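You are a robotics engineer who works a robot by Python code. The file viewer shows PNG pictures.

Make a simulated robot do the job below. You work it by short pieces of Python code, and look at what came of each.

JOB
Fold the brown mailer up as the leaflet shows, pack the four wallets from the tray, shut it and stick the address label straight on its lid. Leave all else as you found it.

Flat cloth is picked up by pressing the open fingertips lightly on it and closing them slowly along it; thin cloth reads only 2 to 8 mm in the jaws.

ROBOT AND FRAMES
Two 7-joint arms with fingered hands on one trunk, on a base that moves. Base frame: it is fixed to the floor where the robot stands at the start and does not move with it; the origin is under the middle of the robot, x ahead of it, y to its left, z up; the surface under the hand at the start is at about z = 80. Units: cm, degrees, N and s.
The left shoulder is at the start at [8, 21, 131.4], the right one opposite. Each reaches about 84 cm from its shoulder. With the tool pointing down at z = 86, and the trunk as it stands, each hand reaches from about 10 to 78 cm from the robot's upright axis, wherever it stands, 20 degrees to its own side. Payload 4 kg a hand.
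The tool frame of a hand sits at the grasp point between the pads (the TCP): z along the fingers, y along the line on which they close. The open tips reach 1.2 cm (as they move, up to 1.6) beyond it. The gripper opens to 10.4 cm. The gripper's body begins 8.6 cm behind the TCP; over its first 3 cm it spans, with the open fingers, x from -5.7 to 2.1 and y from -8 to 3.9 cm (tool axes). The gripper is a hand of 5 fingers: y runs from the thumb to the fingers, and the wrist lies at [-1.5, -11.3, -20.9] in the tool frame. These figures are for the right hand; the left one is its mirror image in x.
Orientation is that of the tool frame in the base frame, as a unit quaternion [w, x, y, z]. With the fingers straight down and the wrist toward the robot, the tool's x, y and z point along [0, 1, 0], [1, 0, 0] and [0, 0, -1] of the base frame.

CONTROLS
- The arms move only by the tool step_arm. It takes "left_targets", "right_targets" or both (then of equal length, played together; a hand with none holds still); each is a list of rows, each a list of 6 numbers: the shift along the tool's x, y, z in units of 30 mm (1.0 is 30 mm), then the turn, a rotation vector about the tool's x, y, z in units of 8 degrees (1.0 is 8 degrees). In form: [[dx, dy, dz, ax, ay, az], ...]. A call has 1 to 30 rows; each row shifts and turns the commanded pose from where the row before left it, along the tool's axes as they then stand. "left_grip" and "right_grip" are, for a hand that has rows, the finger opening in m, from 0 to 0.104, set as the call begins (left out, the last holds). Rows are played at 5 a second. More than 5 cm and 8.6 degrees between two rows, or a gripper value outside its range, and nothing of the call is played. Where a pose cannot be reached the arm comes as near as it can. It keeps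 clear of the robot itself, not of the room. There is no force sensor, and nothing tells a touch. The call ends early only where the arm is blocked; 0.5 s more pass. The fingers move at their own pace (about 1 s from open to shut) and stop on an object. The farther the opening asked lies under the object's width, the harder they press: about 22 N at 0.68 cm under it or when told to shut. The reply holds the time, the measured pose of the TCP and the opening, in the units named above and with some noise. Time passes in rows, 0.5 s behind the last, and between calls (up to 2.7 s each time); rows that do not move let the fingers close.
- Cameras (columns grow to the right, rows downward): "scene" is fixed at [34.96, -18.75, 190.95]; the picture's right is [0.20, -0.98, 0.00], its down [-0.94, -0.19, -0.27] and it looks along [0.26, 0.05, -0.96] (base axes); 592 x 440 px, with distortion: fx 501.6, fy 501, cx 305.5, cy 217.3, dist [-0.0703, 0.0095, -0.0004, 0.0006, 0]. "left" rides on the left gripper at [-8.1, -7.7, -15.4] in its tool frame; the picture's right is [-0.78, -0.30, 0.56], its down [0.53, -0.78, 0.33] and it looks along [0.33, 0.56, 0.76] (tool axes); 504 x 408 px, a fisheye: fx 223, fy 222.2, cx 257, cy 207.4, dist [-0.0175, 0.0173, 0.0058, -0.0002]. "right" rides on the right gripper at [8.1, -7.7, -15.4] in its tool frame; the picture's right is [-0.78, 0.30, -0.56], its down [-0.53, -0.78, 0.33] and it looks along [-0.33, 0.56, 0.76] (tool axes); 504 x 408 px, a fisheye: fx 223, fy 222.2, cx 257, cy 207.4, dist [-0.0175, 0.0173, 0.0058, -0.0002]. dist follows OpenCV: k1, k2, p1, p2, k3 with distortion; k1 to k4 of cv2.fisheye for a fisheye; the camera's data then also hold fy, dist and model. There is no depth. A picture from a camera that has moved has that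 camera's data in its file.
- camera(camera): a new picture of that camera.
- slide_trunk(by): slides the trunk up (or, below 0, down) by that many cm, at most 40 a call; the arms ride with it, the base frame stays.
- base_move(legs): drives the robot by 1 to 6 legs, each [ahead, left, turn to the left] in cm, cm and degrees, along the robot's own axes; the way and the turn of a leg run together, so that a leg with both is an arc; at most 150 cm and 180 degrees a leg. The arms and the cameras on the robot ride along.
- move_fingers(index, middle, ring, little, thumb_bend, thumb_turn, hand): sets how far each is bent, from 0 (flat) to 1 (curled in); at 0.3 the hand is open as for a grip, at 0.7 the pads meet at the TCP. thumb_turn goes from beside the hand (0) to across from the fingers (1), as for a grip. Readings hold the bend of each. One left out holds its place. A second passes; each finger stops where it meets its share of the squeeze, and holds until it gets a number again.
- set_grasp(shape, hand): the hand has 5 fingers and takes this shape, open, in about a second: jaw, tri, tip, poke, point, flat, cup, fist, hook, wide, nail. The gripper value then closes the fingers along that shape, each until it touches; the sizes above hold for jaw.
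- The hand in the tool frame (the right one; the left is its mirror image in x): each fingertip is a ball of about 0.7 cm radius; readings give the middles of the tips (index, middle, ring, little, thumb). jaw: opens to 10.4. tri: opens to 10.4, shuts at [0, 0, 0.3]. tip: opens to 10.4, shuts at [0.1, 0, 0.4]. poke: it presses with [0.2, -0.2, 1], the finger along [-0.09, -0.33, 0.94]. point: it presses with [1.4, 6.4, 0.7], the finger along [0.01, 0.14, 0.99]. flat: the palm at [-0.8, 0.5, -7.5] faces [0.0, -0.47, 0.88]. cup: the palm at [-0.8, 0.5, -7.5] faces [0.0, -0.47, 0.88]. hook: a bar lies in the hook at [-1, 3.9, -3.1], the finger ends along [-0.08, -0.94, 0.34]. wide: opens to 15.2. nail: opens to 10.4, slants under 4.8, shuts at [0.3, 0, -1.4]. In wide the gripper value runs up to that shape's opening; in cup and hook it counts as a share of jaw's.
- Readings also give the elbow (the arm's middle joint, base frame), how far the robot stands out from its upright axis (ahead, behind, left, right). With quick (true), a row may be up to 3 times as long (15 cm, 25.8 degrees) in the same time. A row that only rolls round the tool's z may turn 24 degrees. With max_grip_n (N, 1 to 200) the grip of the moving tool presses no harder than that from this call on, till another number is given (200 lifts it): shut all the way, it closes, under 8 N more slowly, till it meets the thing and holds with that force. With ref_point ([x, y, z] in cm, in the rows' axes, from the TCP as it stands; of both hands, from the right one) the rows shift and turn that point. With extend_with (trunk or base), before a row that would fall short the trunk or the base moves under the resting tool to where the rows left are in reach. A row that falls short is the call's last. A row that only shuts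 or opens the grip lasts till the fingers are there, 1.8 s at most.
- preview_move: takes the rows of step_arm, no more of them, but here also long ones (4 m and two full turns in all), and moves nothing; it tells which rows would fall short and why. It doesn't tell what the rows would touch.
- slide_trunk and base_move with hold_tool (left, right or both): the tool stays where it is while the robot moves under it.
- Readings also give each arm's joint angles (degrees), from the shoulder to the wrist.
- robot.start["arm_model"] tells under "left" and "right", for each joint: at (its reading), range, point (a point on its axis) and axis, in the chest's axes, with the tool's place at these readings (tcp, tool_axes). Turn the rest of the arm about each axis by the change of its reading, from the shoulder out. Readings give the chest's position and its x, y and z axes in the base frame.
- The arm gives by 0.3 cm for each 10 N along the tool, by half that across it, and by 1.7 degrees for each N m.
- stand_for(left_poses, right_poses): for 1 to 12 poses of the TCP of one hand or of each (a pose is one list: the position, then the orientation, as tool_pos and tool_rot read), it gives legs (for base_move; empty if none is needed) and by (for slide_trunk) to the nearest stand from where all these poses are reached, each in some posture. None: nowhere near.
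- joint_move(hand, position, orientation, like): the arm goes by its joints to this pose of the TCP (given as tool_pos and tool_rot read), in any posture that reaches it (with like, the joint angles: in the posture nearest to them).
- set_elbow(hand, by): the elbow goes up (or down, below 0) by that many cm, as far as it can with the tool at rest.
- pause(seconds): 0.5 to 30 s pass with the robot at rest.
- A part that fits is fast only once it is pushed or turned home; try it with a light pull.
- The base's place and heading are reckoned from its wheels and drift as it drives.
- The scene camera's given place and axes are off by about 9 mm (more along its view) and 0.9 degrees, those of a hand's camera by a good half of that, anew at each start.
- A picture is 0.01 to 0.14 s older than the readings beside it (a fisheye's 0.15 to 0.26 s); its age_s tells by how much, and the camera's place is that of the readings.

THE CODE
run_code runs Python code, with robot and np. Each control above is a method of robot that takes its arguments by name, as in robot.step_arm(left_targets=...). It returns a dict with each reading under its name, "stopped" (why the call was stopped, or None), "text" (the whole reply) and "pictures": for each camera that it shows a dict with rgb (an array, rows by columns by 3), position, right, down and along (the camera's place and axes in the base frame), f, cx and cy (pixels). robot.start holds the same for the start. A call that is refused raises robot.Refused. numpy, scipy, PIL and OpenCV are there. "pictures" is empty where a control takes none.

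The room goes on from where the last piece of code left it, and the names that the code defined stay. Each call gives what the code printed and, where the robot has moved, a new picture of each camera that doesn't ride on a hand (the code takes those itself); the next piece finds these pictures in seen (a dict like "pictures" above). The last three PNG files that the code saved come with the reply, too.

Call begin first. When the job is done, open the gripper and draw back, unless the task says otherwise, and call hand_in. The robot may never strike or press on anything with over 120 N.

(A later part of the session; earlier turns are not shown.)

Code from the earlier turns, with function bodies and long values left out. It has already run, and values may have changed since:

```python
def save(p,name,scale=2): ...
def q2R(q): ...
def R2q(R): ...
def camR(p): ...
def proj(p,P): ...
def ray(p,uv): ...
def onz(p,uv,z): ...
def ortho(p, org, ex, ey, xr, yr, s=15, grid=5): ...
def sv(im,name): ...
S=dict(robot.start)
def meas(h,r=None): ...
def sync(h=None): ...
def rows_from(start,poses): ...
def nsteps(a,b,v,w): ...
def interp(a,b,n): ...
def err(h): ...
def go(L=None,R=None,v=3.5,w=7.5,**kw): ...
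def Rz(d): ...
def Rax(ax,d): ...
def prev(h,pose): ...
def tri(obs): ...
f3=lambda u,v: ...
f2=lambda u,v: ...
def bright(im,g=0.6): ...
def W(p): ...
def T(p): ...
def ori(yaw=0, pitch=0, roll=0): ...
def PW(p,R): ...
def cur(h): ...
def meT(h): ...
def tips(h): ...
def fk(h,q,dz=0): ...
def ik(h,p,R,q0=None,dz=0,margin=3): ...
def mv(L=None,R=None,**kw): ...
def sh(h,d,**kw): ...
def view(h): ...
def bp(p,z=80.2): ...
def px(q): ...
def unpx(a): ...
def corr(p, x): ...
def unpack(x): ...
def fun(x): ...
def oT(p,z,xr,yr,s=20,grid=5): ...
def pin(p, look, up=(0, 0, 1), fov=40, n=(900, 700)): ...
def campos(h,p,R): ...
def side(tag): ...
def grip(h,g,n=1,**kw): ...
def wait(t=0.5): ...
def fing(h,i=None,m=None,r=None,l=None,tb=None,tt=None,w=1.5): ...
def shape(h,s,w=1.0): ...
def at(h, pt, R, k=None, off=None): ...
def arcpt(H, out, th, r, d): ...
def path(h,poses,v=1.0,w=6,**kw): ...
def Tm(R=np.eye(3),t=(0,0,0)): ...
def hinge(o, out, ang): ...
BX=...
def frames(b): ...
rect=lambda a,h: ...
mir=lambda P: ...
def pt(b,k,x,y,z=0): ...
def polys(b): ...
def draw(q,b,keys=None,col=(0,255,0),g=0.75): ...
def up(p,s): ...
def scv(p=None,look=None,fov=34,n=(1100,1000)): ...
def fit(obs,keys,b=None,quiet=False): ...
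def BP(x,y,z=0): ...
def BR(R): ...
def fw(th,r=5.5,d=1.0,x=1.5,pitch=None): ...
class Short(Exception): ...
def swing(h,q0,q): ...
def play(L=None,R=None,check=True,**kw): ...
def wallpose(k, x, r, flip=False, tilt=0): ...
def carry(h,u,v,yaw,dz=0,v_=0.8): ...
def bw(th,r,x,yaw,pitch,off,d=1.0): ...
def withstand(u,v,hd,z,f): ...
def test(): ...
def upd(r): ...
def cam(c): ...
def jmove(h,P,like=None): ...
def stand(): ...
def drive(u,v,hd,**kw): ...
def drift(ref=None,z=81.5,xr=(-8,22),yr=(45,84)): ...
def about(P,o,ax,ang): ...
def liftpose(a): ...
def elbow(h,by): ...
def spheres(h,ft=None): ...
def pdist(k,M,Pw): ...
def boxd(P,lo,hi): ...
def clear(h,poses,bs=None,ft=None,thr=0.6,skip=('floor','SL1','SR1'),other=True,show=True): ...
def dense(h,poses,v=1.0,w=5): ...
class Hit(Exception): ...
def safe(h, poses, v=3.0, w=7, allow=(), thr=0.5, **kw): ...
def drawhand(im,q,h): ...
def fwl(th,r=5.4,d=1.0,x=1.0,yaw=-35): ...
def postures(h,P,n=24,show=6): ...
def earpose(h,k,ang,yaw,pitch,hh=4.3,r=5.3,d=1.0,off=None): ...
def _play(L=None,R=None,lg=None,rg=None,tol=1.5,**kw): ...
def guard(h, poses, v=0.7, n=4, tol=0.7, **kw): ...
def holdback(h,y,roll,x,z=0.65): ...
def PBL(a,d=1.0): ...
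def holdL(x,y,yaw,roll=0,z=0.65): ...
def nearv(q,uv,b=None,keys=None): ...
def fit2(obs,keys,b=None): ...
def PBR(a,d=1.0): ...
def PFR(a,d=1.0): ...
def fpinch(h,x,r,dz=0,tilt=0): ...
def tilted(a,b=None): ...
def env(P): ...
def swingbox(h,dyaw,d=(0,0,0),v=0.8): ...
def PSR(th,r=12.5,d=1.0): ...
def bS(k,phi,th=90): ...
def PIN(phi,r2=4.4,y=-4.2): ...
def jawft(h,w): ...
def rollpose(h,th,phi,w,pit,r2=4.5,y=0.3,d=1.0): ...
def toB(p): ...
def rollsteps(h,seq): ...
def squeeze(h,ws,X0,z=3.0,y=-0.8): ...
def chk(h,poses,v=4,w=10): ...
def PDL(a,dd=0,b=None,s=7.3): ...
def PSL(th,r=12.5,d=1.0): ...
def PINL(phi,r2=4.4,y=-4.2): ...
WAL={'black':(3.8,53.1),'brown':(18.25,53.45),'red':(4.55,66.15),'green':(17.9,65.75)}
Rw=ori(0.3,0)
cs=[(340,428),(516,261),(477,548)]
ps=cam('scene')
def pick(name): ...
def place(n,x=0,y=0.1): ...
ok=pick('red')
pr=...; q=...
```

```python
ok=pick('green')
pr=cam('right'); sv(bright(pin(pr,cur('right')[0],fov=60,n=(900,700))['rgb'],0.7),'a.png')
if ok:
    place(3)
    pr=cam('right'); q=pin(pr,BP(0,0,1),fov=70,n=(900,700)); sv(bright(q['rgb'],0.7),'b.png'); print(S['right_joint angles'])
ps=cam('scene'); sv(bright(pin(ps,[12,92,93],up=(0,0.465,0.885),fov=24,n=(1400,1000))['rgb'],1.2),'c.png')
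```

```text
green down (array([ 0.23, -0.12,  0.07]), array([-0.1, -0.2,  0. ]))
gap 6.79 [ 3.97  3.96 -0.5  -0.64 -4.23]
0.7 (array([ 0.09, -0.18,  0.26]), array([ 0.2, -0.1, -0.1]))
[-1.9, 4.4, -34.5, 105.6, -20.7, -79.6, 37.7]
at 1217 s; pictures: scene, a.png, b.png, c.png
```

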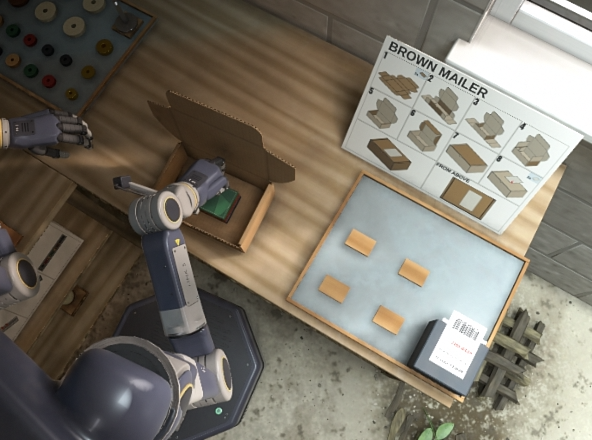

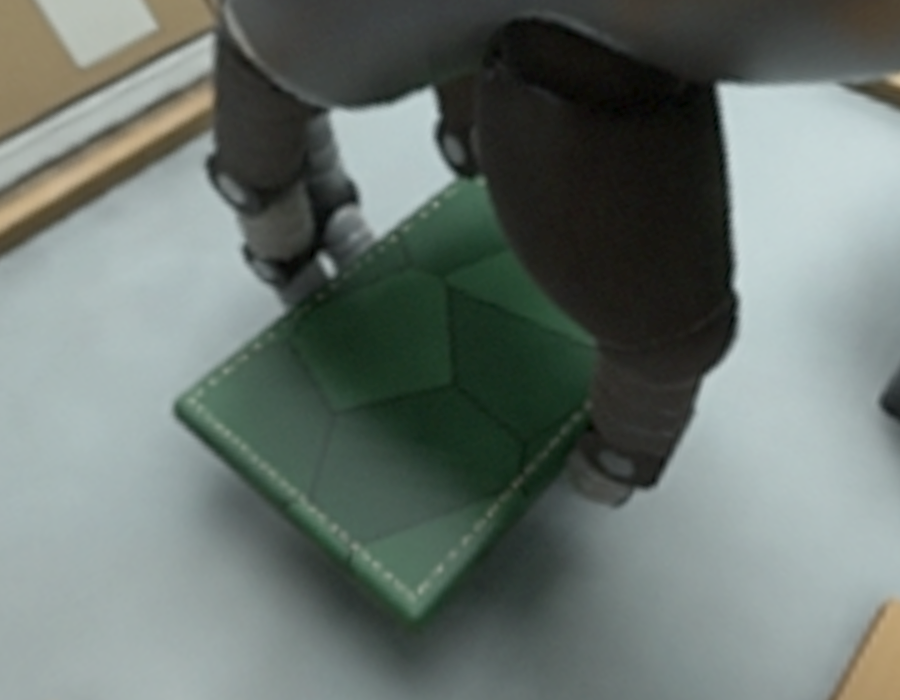

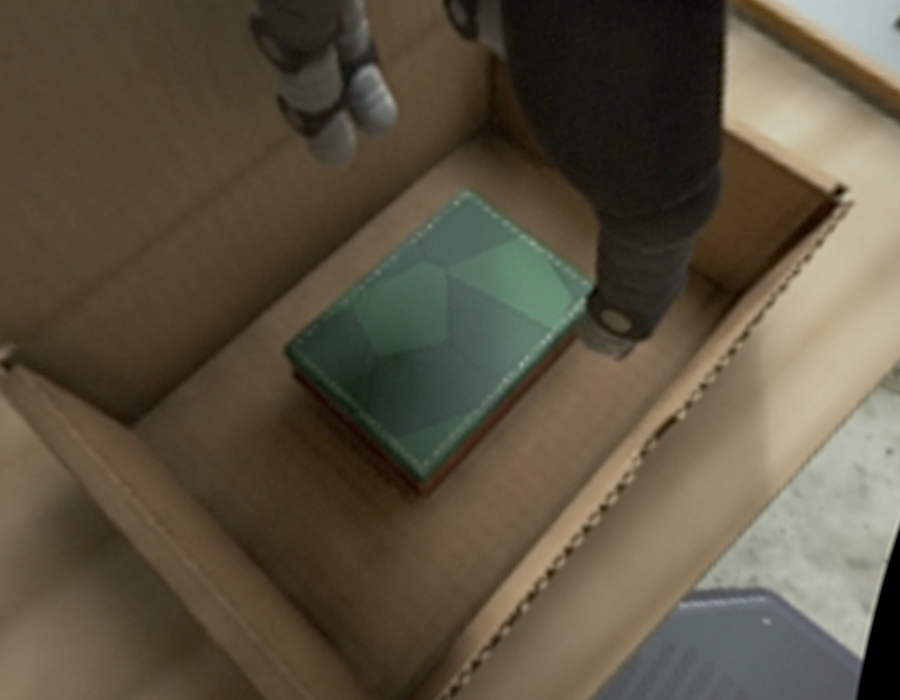

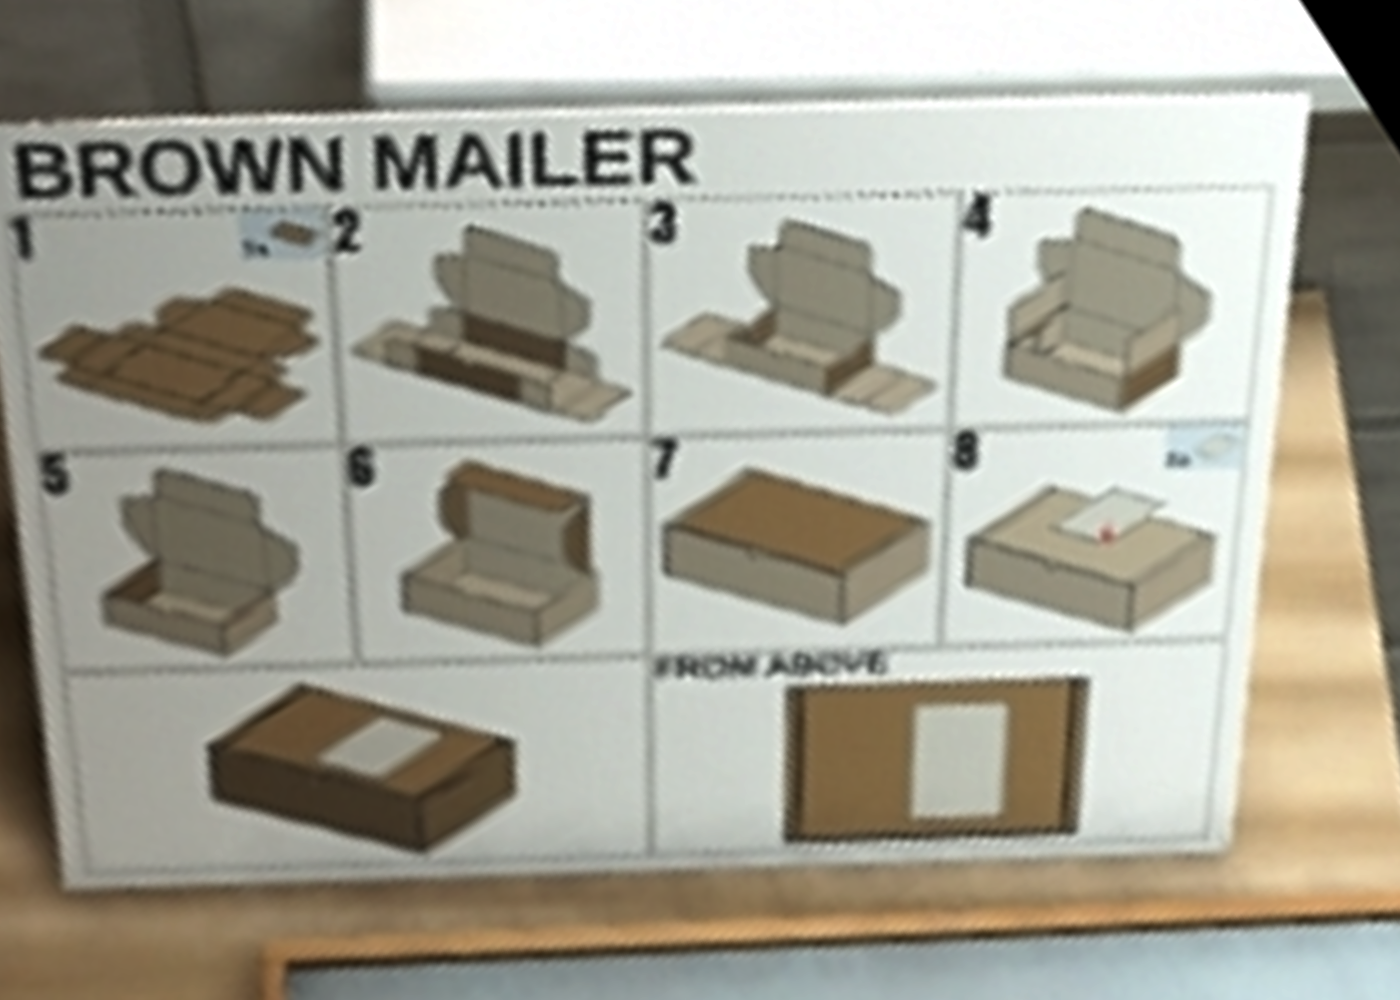

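```python
grip('right',0.045,max_grip_n=200)
p,R=cur('right'); safe('right',[(BP(2,-5,15),BR(ori(0,20)))],v=2.5,thr=0.2)
upd(robot.slide_trunk(by=7)); sync(); print(T(S['chest position']))
def triF(h,w):
    s=1 if h=='right' else -1; a=w/2+0.7
    return np.array([[0.85*s,a,0.4],[-0.88*s,a,0.4],[-2.46*s,-0.77,-5.6],[-3.62*s,-0.76,-6.2],[0,-a-0.1,0.32]])
def PT(t,pit,lid=None,x=0.5,r=4.6):
    b=dict(BX,tuck=t); 
    if lid is not None: b['lid']=lid
    return at('right',pt(b,'tuck',x,r,-0.15),BR(ori(0,pit)),off=(0,0,0.35))
def PT2(t,pit,w,x=0.5,r=4.6,lid=None):
    b=dict(BX,tuck=t)
    if lid is not None: b['lid']=lid
    return at('right',pt(b,'tuck',x,r,-1.0),BR(ori(0,pit)),off=(0,w/2+0.7,0.4))
P0=PT(0,12); Pup=(P0[0]+[0,0.3,4.5],P0[1])
way=[(np.array([-28,54,108.]),BR(ori(0,25))),(Pup[0]+[0,-5,1],BR(ori(0,20))),Pup]
tt=[(0,12),(10,25),(20,37),(30,48),(40,58),(50,67),(60,74),(70,78)]
Q=chk('right',way+[PT(*a) for a in tt]+[PT2(105,70,5)])
clear('right',dense('right',way+[P0]),thr=0.8)
q2=scv(); sv(draw(q2,BX),'b.png')
pl=cam('left'); q3=pin(pl,[-30,62,95],fov=75,n=(1000,800)); sv(draw(q3,BX),'c.png'); print(meT('left')[0],S['left_joint angles'])
```

```text
[-28.40200203  14.25477123 137.37      ]
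right min [ -12.  -19.  -43.   71. -141.  -88.   34.    0.] max [  2.   29.2 -25.3 123.6 -12.8 -38.2 137.    0. ]
clear right ok
[-58.0899758   49.94221762 100.04      ] [-0.7, 5.2, 45.2, 99.2, 54.7, -103.0, -83.0]
at 1221 s; pictures: scene, b.png, c.png
```

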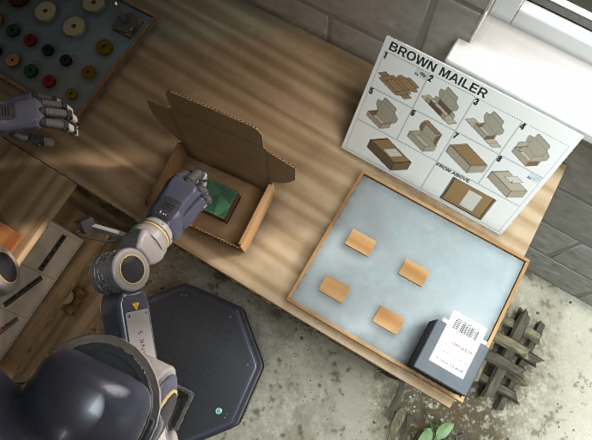

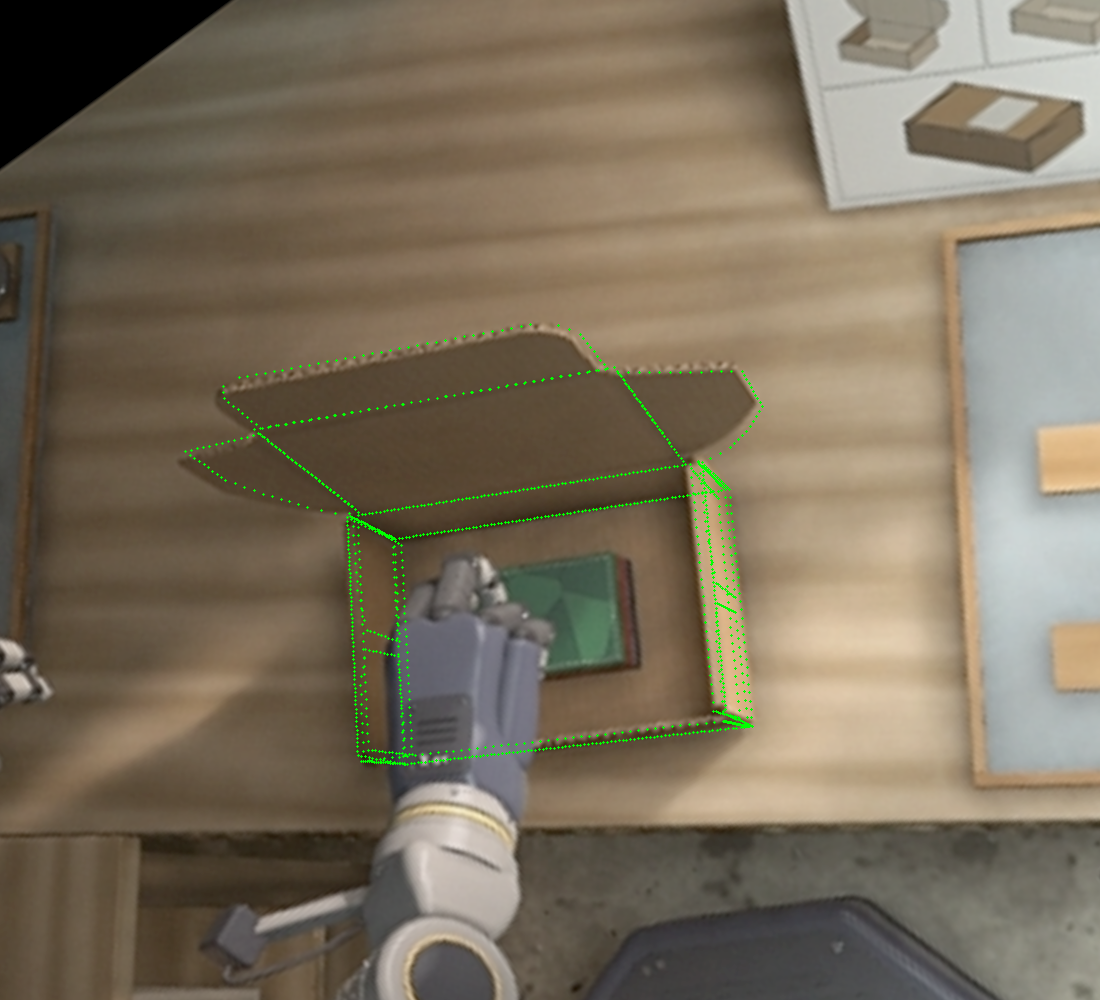

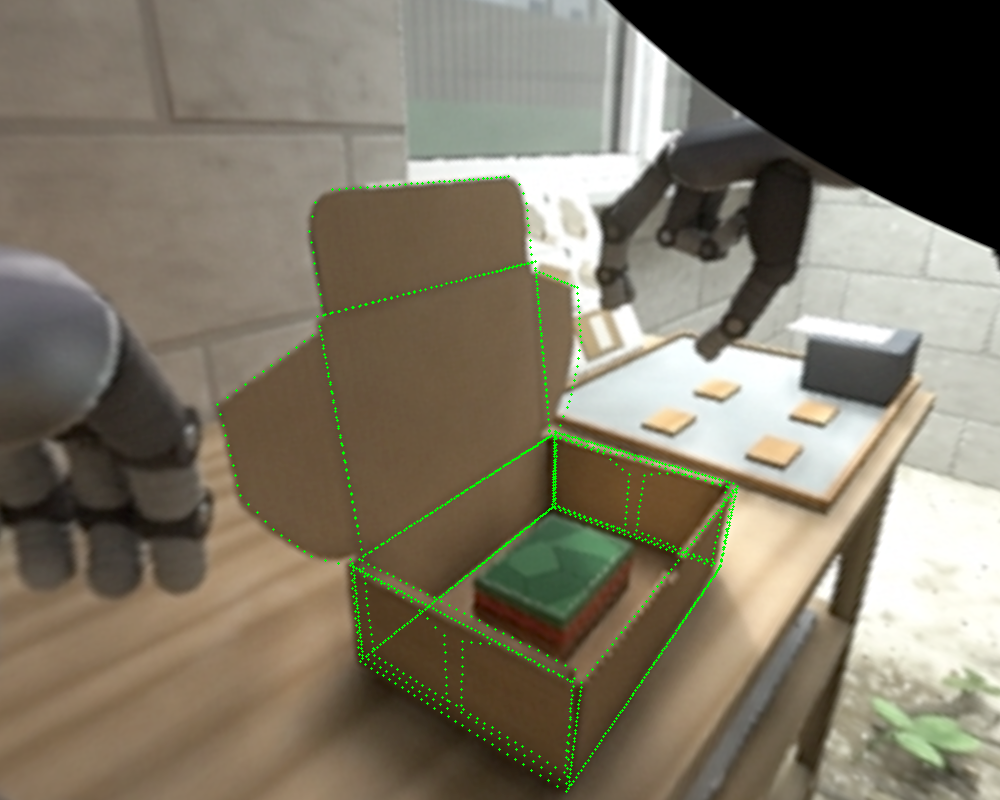

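```python
safe('right',way,v=2.5); print(S['right_joint angles'])
safe('right',[P0],v=1.2,thr=0.2)
grip('right',0.0); wait(1.2); print(err('right'),np.array(S['right_fingertips'])[[0,1,4]])
pl=cam('left'); q3=pin(pl,[-30,64,98],fov=65,n=(900,800)); sv(draw(q3,BX),'a.png')
ok=guard('right',[PT(*a) for a in tt[1:5]],v=0.6,tol=0.6)
wait(0.5); BX['tuck']=40; print(ok,err('right'),S['right_joint angles'],np.array(S['right_fingertips'])[[0,1,4]])
q2=scv(); sv(draw(q2,BX),'b.png')
pl=cam('left'); q3=pin(pl,[-30,64,98],fov=65,n=(900,800)); sv(draw(q3,BX),'c.png')
```

```text
[0.5, 30.0, -35.4, 103.4, -12.4, -88.6, 36.0]
(array([0.02, 0.08, 0.13]), array([ 0. , -0.1, -0.2])) [[ 0.83  0.45  0.44]
 [-0.75  0.42  0.3 ]
 [ 0.04 -0.68  0.25]]
True (array([ 0.02, -0.08,  0.17]), array([0.2, 0.2, 0.1])) [4.2, -11.2, -37.7, 95.2, -109.7, -37.1, 102.6] [[ 0.8   0.67  0.42]
 [-0.91  0.65  0.48]
 [-0.08 -0.71  0.13]]
at 1234 s; pictures: scene, a.png, b.png, c.png
```

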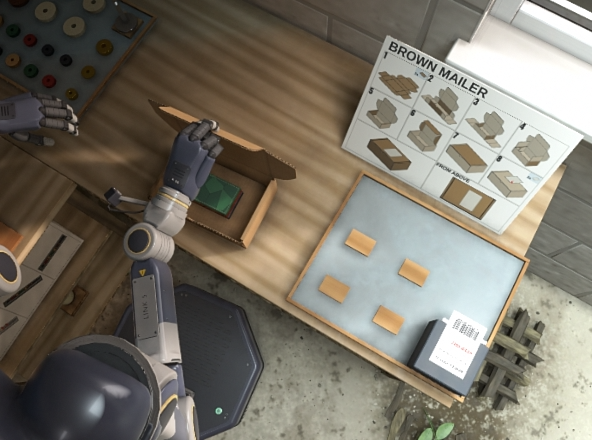

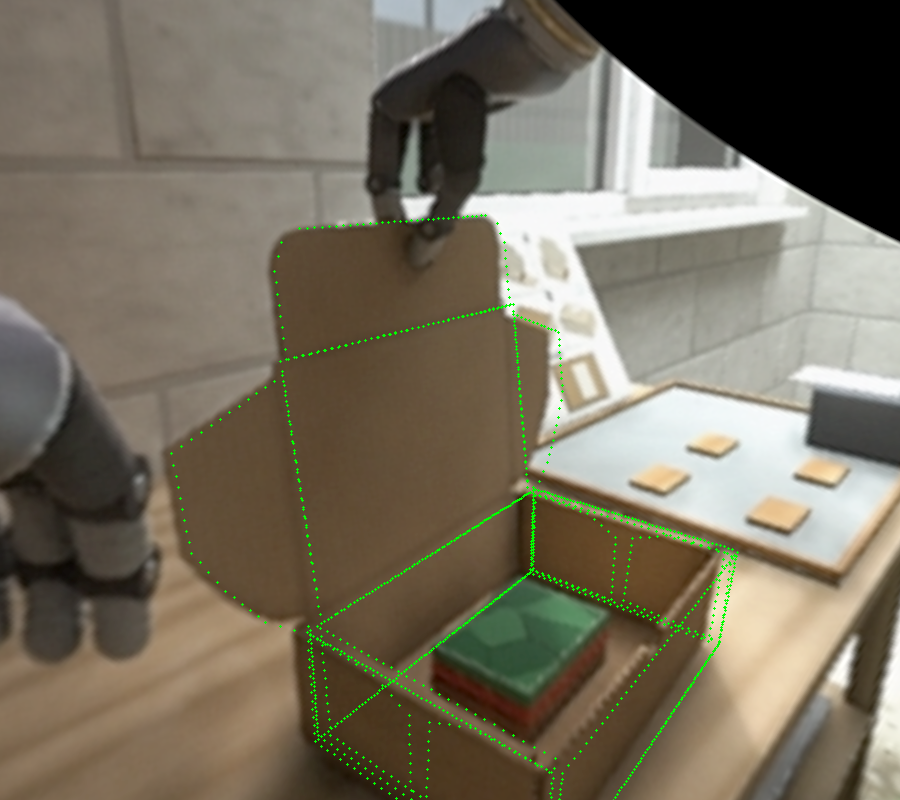

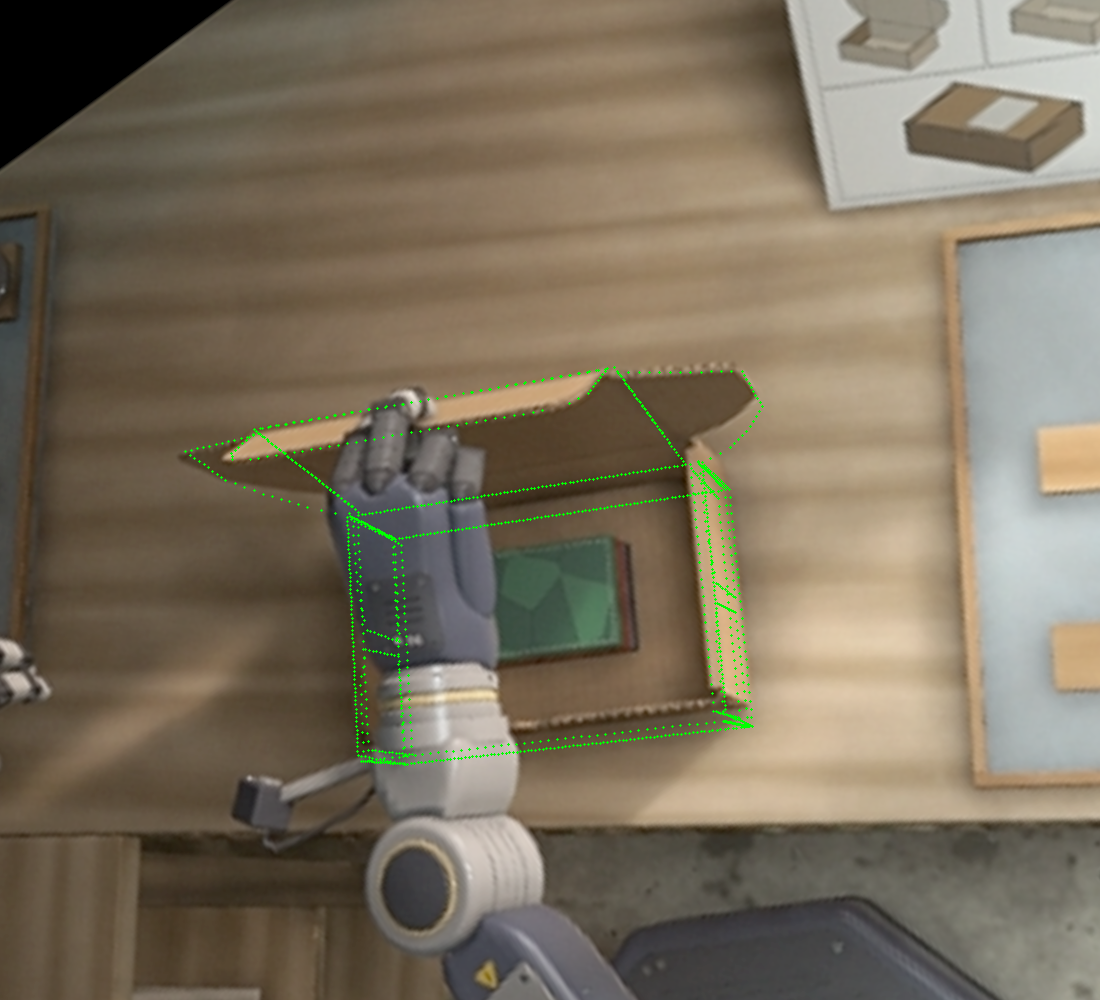

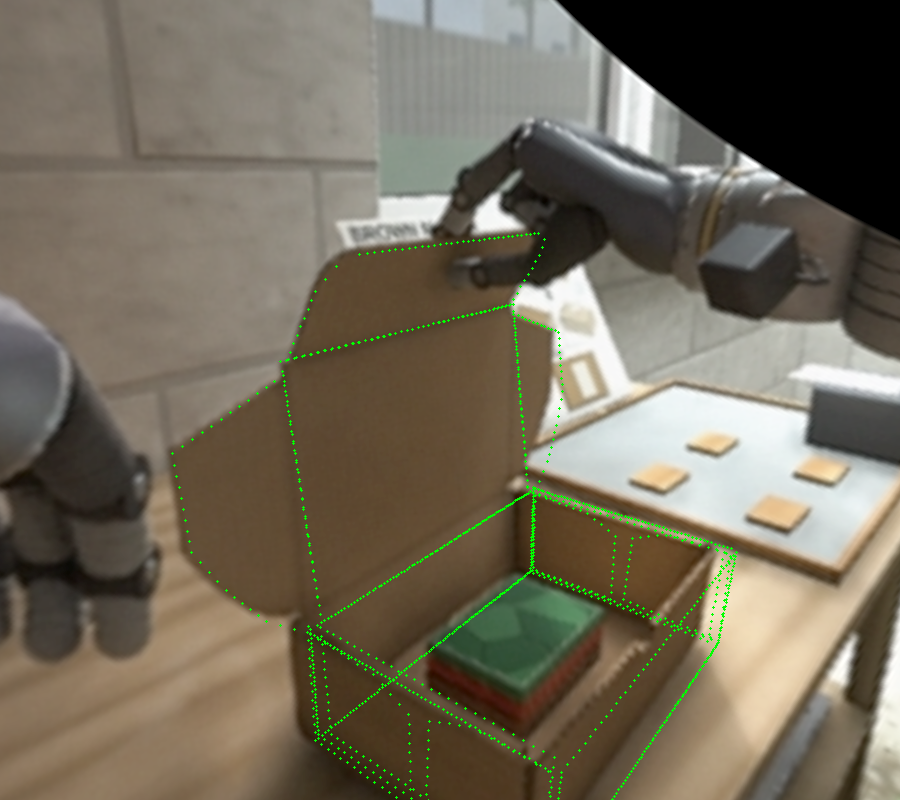

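```python
fit2([(q2,'floor',(752,725),(748,704)),(q2,'F',(722,717),(720,697)),(q2,'B',(702,463),(699,442)),(q2,'lid',(615,369),(611,371)),(q2,'lid',(257,430),(257,431)),(q3,'F',(558,773),(531,757)),(q3,'F',(735,551),(711,549)),(q3,'B',(309,629),(296,619)),(q3,'lid',(283,361),(283,361)),(q3,'lid',(513,305),(508,306))],['u','v','yaw','lid'])
ok=guard('right',[PT(*a) for a in tt[5:]],v=0.6,tol=0.6); BX['tuck']=70
print(ok,err('right'),S['right_joint angles'])
q2=scv(); sv(draw(q2,BX),'b.png')
pl=cam('left'); q3=pin(pl,[-30,64,96],fov=70,n=(900,800)); sv(draw(q3,BX),'c.png')
```

```text
[('floor', 11.85, -7.7), ('F', -11.62, 7.4), ('B', 11.62, 7.4), ('lid', 10.8, 14.95), ('lid', -10.8, 14.95), ('F', 11.62, 7.4), ('F', -11.62, 7.4), ('B', -11.62, 7.4), ('lid', -10.8, 14.95), ('lid', 10.8, 14.95)]
{'u': -29.59, 'v': 58.39, 'yaw': 4.28, 'lid': -1.35} [0.09 0.02 0.24 0.2  0.28 0.06 0.34 0.17 0.15 0.47]
True (array([-0.14, -0.08,  0.37]), array([-0.1, -0.5,  0.2])) [-5.8, -7.8, -30.5, 73.4, -143.0, -62.6, 137.8]
at 1236 s; pictures: scene, b.png, c.png
```

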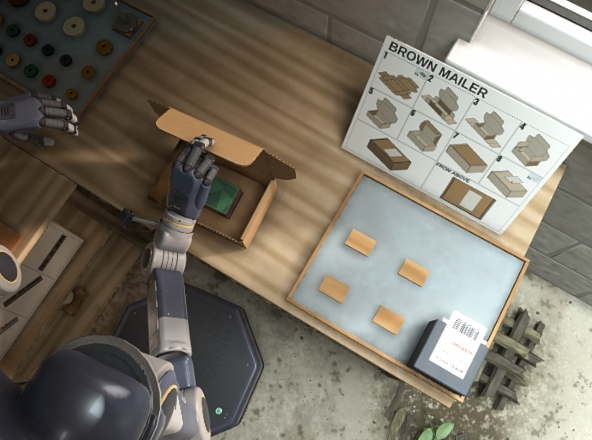

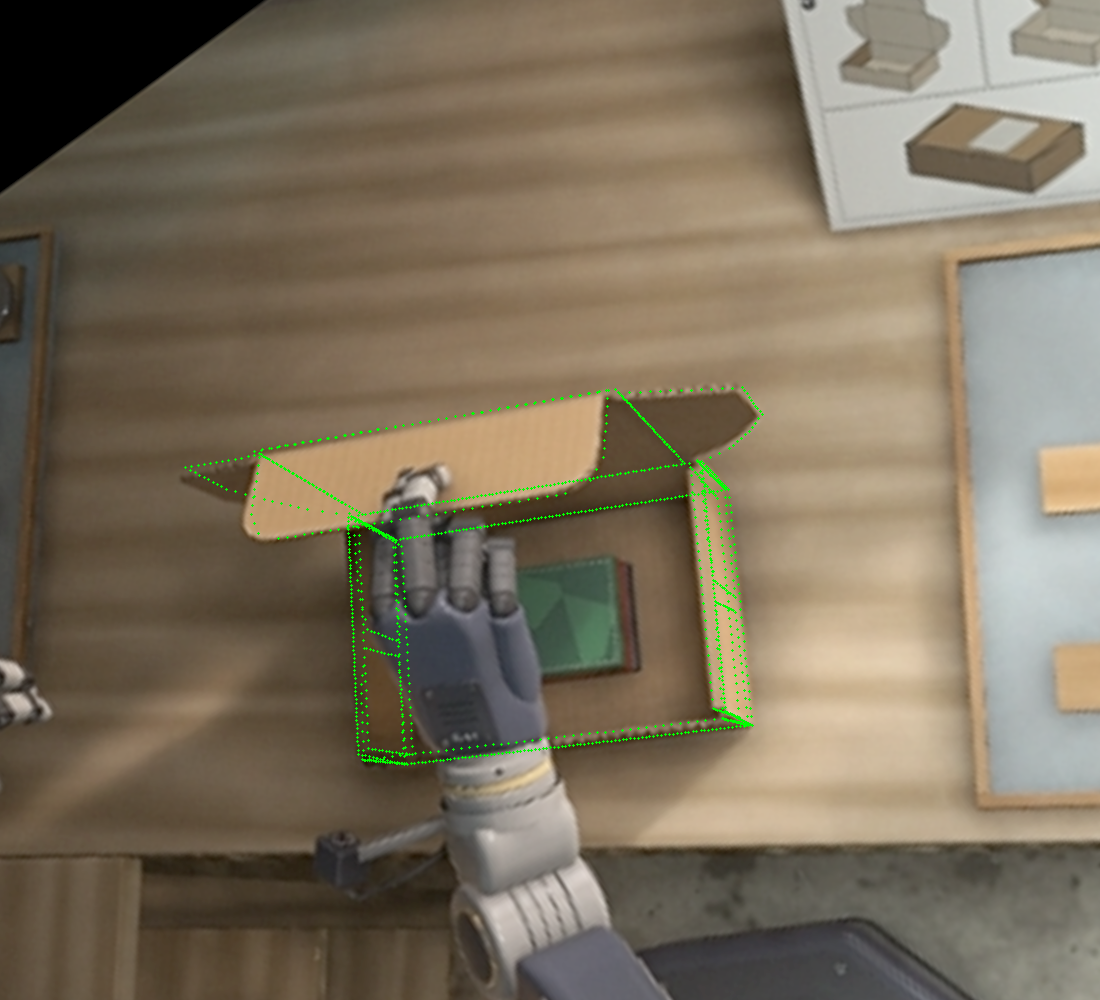

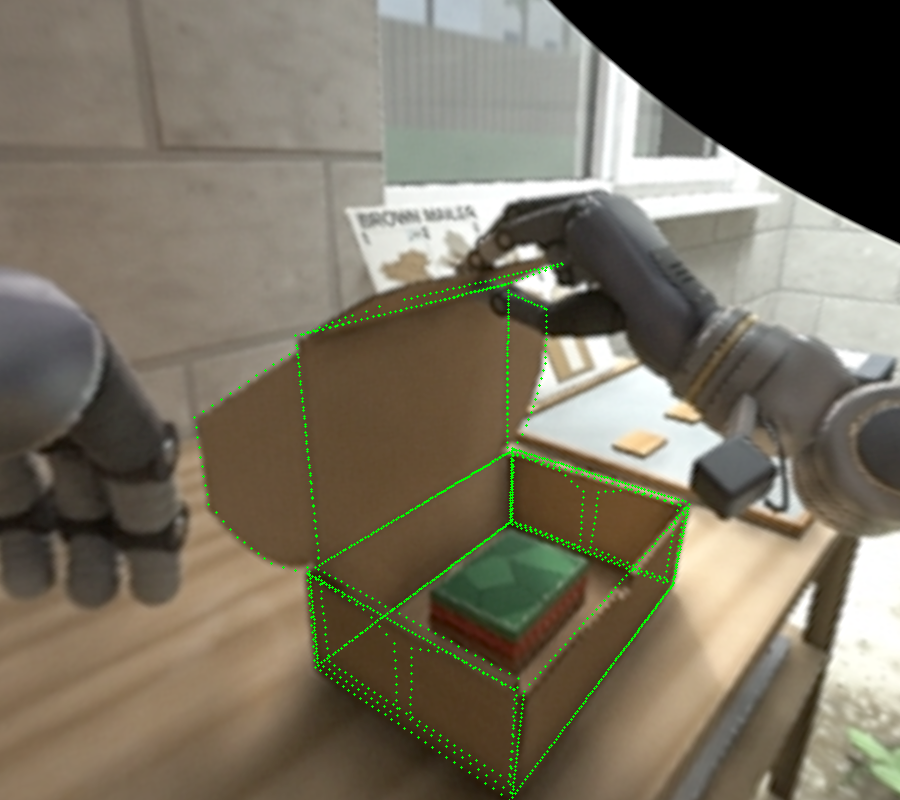

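```python
print(S['right_bend'])
print(fing('right',tb=0.33,w=1.0)); print(S['right_bend'])
ft=np.array(S['right_fingertips']); offt=(ft[0]+ft[1])/2
def PT3(t,pit,x=0.5,r=4.5,d=1.0):
    return at('right',pt(dict(BX,tuck=t),'tuck',x,r,-d),BR(ori(0,pit)),off=offt)
print(PT3(70,78)[0],cur('right')[0])
t3=[(76,74),(84,69),(92,64),(99,60),(106,56)]
clear('right',[PT3(*a) for a in t3],[dict(BX,tuck=a[0]) for a in t3],thr=0.8)
ok=guard('right',[PT3(*a) for a in t3],v=0.6,tol=0.7); BX['tuck']=106; wait(0.5)
print(ok,err('right'),S['right_joint angles'])
q2=scv(); sv(draw(q2,BX),'b.png')
pl=cam('left'); q3=pin(pl,[-30,64,96],fov=70,n=(900,800)); sv(draw(q3,BX),'c.png')
```

```text
[0.7, 0.7, 1.0, 1.0, 0.69, 1.0]
[[ 1.04  0.75  0.53]
 [-0.7   0.62  0.43]
 [-2.46 -0.45 -6.59]
 [-3.59 -0.56 -7.12]
 [-0.73 -5.13  0.27]]
[0.68, 0.7, 1.0, 1.0, 0.35, 1.0]
[-29.20061174  62.16455761 104.41196335] [-29.35993569  62.01555233 104.301681  ]
clear right tuck/idx2 0.0@3; tuck/mid2 -0.0@3
guard stop at 8 of 7 (array([-0.11, -0.01,  0.83]), array([-0.3, -0.9,  0.1]))
False (array([-0.06, -0.03,  0.85]), array([-0.2, -0.7,  0. ])) [3.4, -16.0, -36.2, 91.3, -120.6, -39.2, 113.6]
at 1241 s; pictures: scene, b.png, c.png
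```

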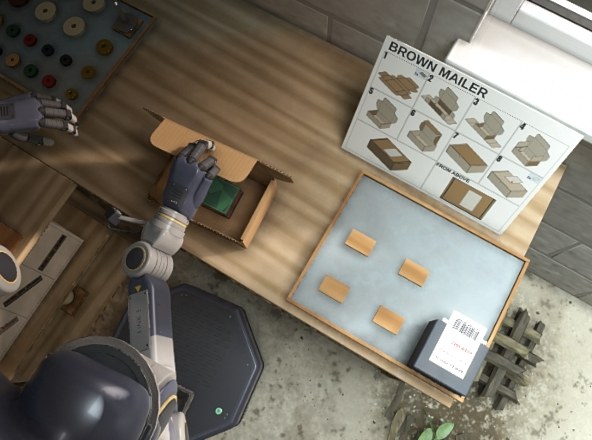

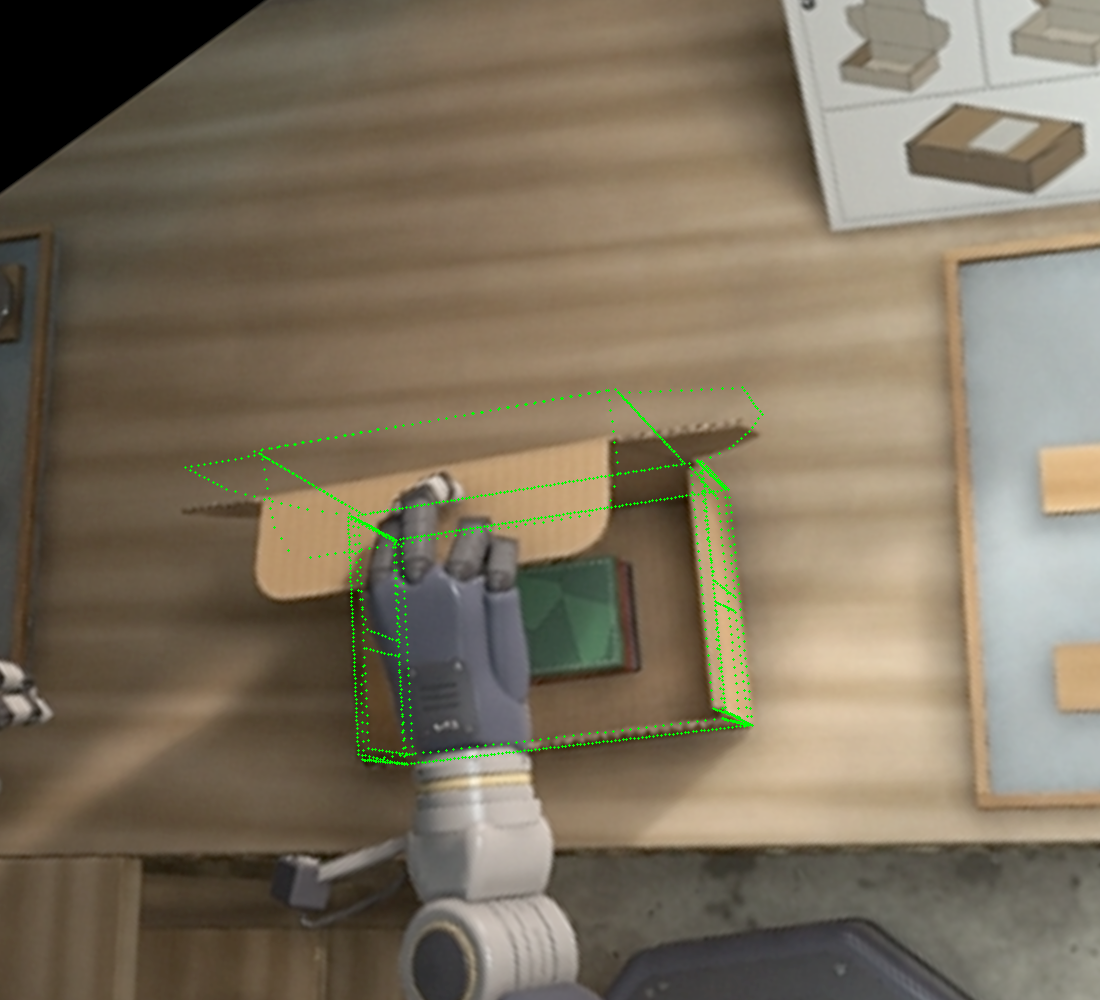

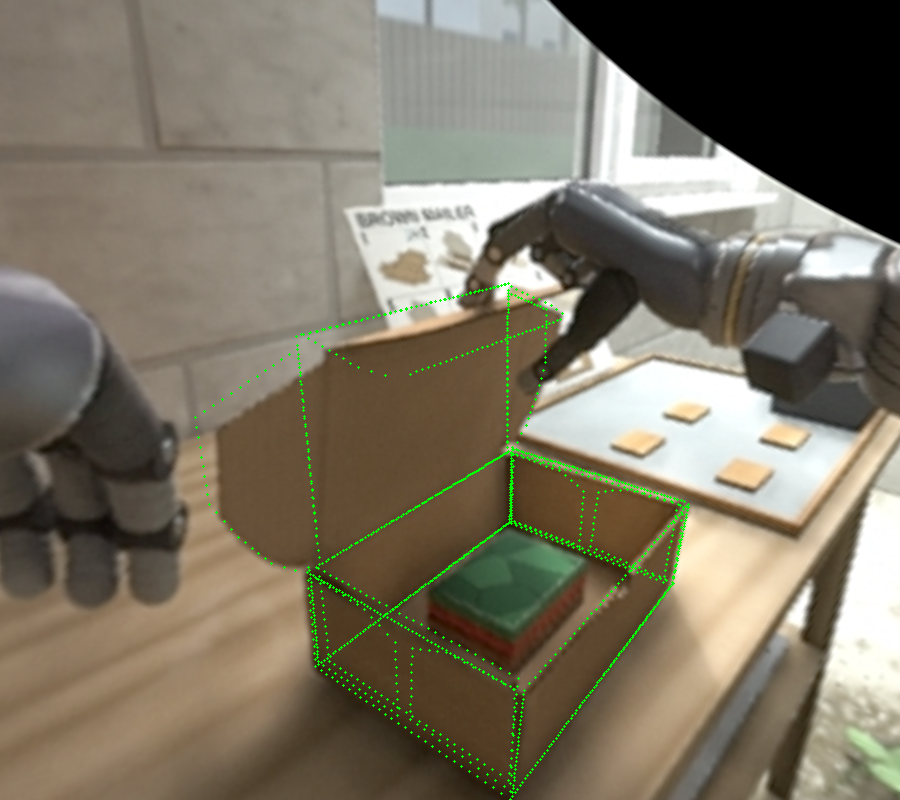

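```python
p,R=cur('right'); path('right',[(p+[0,0,2.5],R),(p+[0,-1,6],R),(p+[0,-7,7],R)],v=1.2); wait(1)
BX.update(lid=5,tuck=55)
q2=scv(); sv(draw(q2,BX),'b.png')
pl=cam('left'); q3=pin(pl,[-30,64,96],fov=70,n=(900,800)); sv(draw(q3,BX),'c.png')
```

```text
at 1245 s; pictures: scene, b.png, c.png
```

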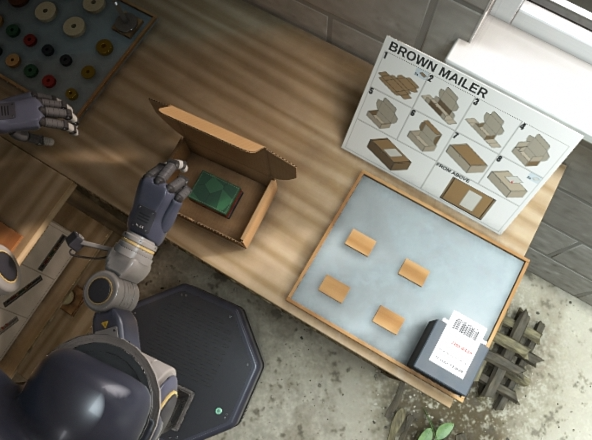

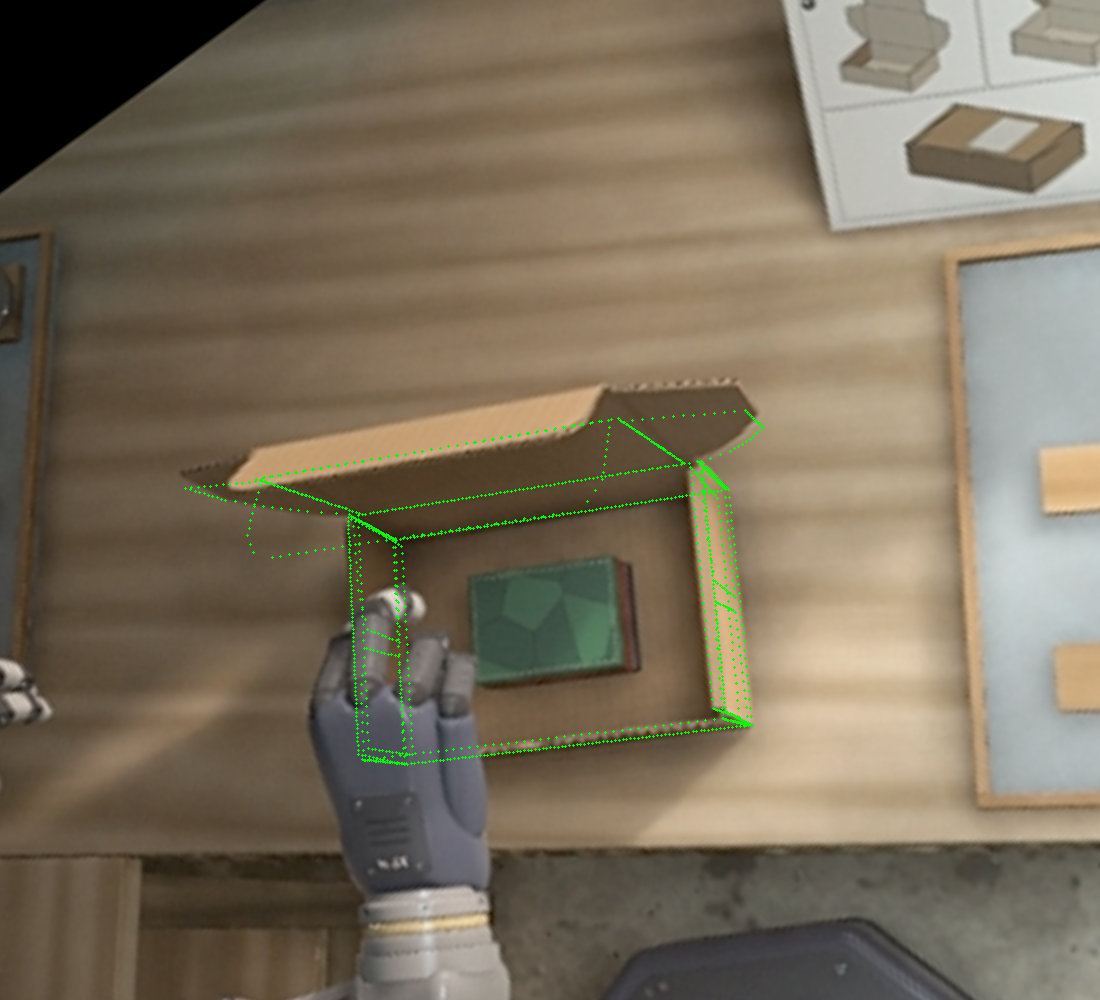

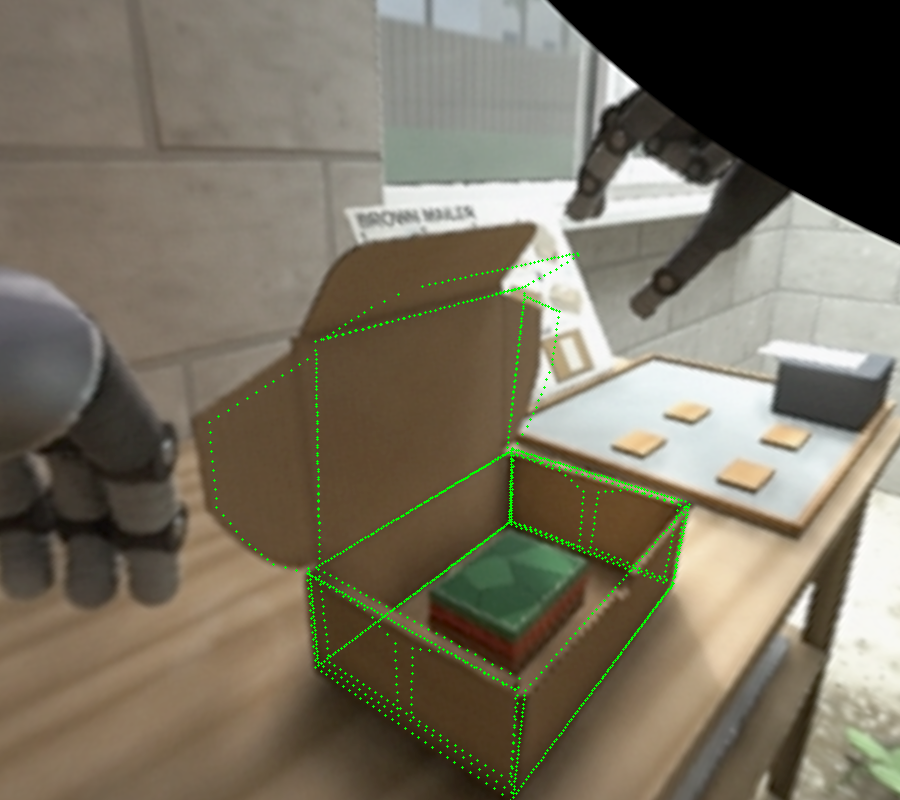

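```python
BX.update(lid=-3,tuck=42)
fit2([(q2,'lid',(612,388),(606,385)),(q2,'lid',(258,446),(252,449)),(q3,'lid',(294,335),(294,338)),(q3,'lid',(503,285),(503,286))],['lid'])
sv(draw(q3,BX),'a.png')
shape('right','tri',0); grip('right',0.045); wait(1.5)
P0=PT(42,52); zt=P0[1][:,2]
way=[(P0[0]-5*zt,P0[1]),P0]
t4=[(52,62,-3),(62,70,-5),(72,75,-8),(82,78,-10),(92,80,-12),(100,82,-13),(107,83,-14)]
Q=chk('right',way+[PT(*a) for a in t4]); clear('right',[PT(*a) for a in t4],[dict(BX,tuck=a[0],lid=a[2]) for a in t4],ft=triF('right',0.2),thr=1.0)
safe('right',way,v=1.5,thr=0.2)
grip('right',0.0); wait(1.0); print(err('right'),np.array(S['right_fingertips'])[[0,1,4]])
pl=cam('left'); q3=pin(pl,[-30,64,96],fov=70,n=(900,800)); sv(draw(q3,BX),'c.png')
```

```text
[('lid', 10.8, 14.95), ('lid', -10.8, 14.95), ('lid', -10.8, 14.95), ('lid', 10.8, 14.95)]
{'lid': -2.19} [0.47 0.18 0.17 0.3 ]
right min [  -2.  -26.  -47.   56. -142.  -73.   83.    0.] max [ 15.9   2.5 -35.3 108.7 -97.7 -32.3 144.    0. ]
clear right tuck/idx2 -0.0@6; tuck/mid2 -0.0@6; tuck/ring2 0.9@0; tuck/thumb2 -0.0@6
(array([-0.09, -0.03,  0.2 ]), array([-0.3, -0. , -0. ])) [[ 0.98  0.51  0.43]
 [-0.93  0.59  0.3 ]
 [-0.03 -0.65  0.23]]
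at 1255 s; pictures: scene, a.png, c.png
```

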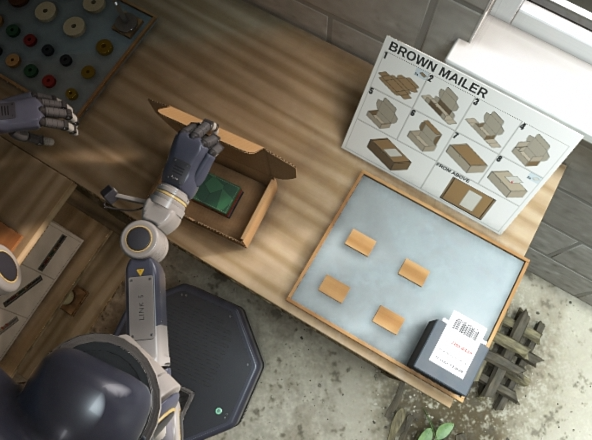

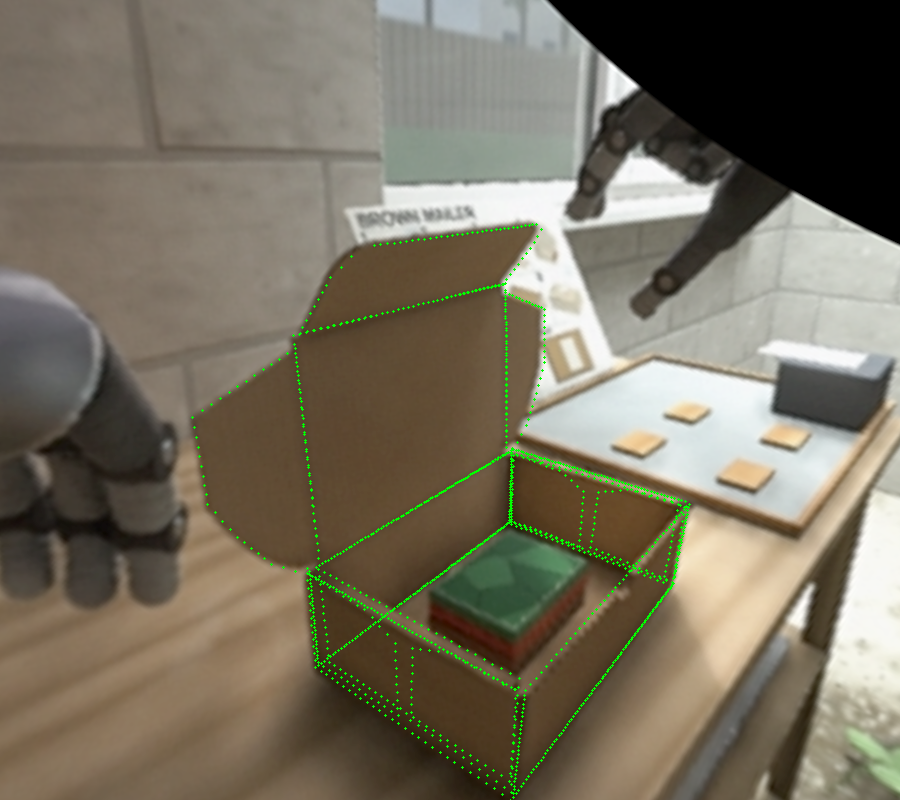

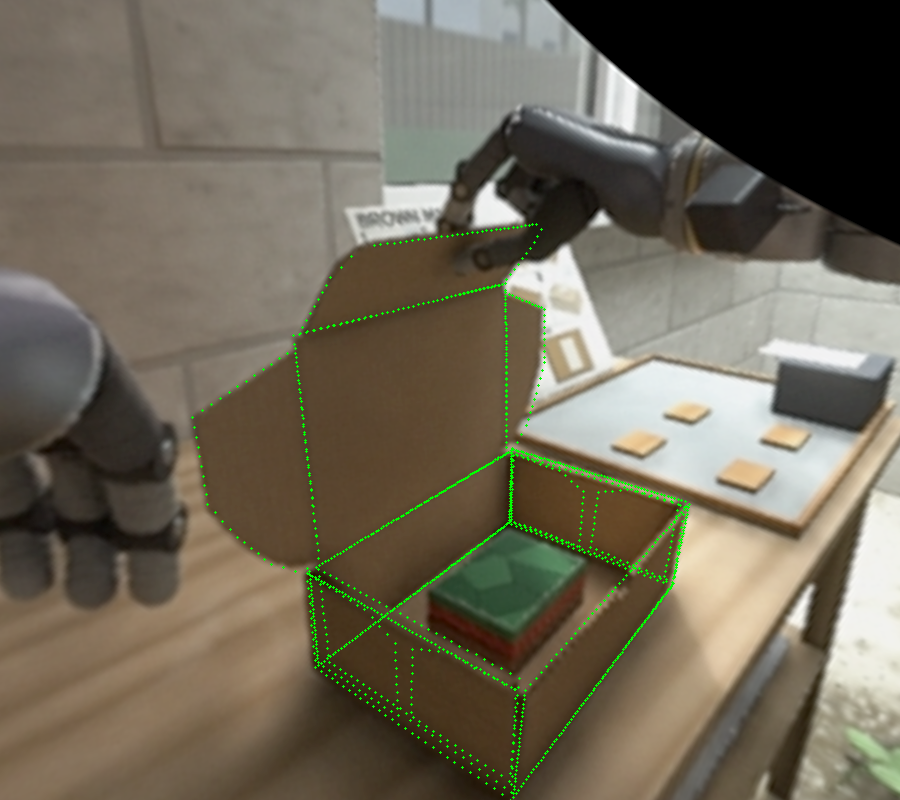

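```python
ok=guard('right',[PT(*a) for a in t4],v=0.6,tol=0.9); BX.update(tuck=107,lid=-14); wait(0.5)
print(ok,err('right'),S['right_joint angles'],np.array(S['right_fingertips'])[[0,1,4]])
q2=scv(); sv(draw(q2,BX),'b.png')
pl=cam('left'); q3=pin(pl,[-30,64,96],fov=70,n=(900,800)); sv(draw(q3,BX),'c.png')
```

```text
True (array([-0.2 ,  0.27,  0.36]), array([-0.4, -0.4,  0.4])) [-1.1, 1.7, -38.3, 57.6, -142.4, -72.8, 143.6] [[ 0.3   0.5   0.3 ]
 [-0.73  0.56  0.32]
 [ 0.   -0.64  0.14]]
at 1260 s; pictures: scene, b.png, c.png
```

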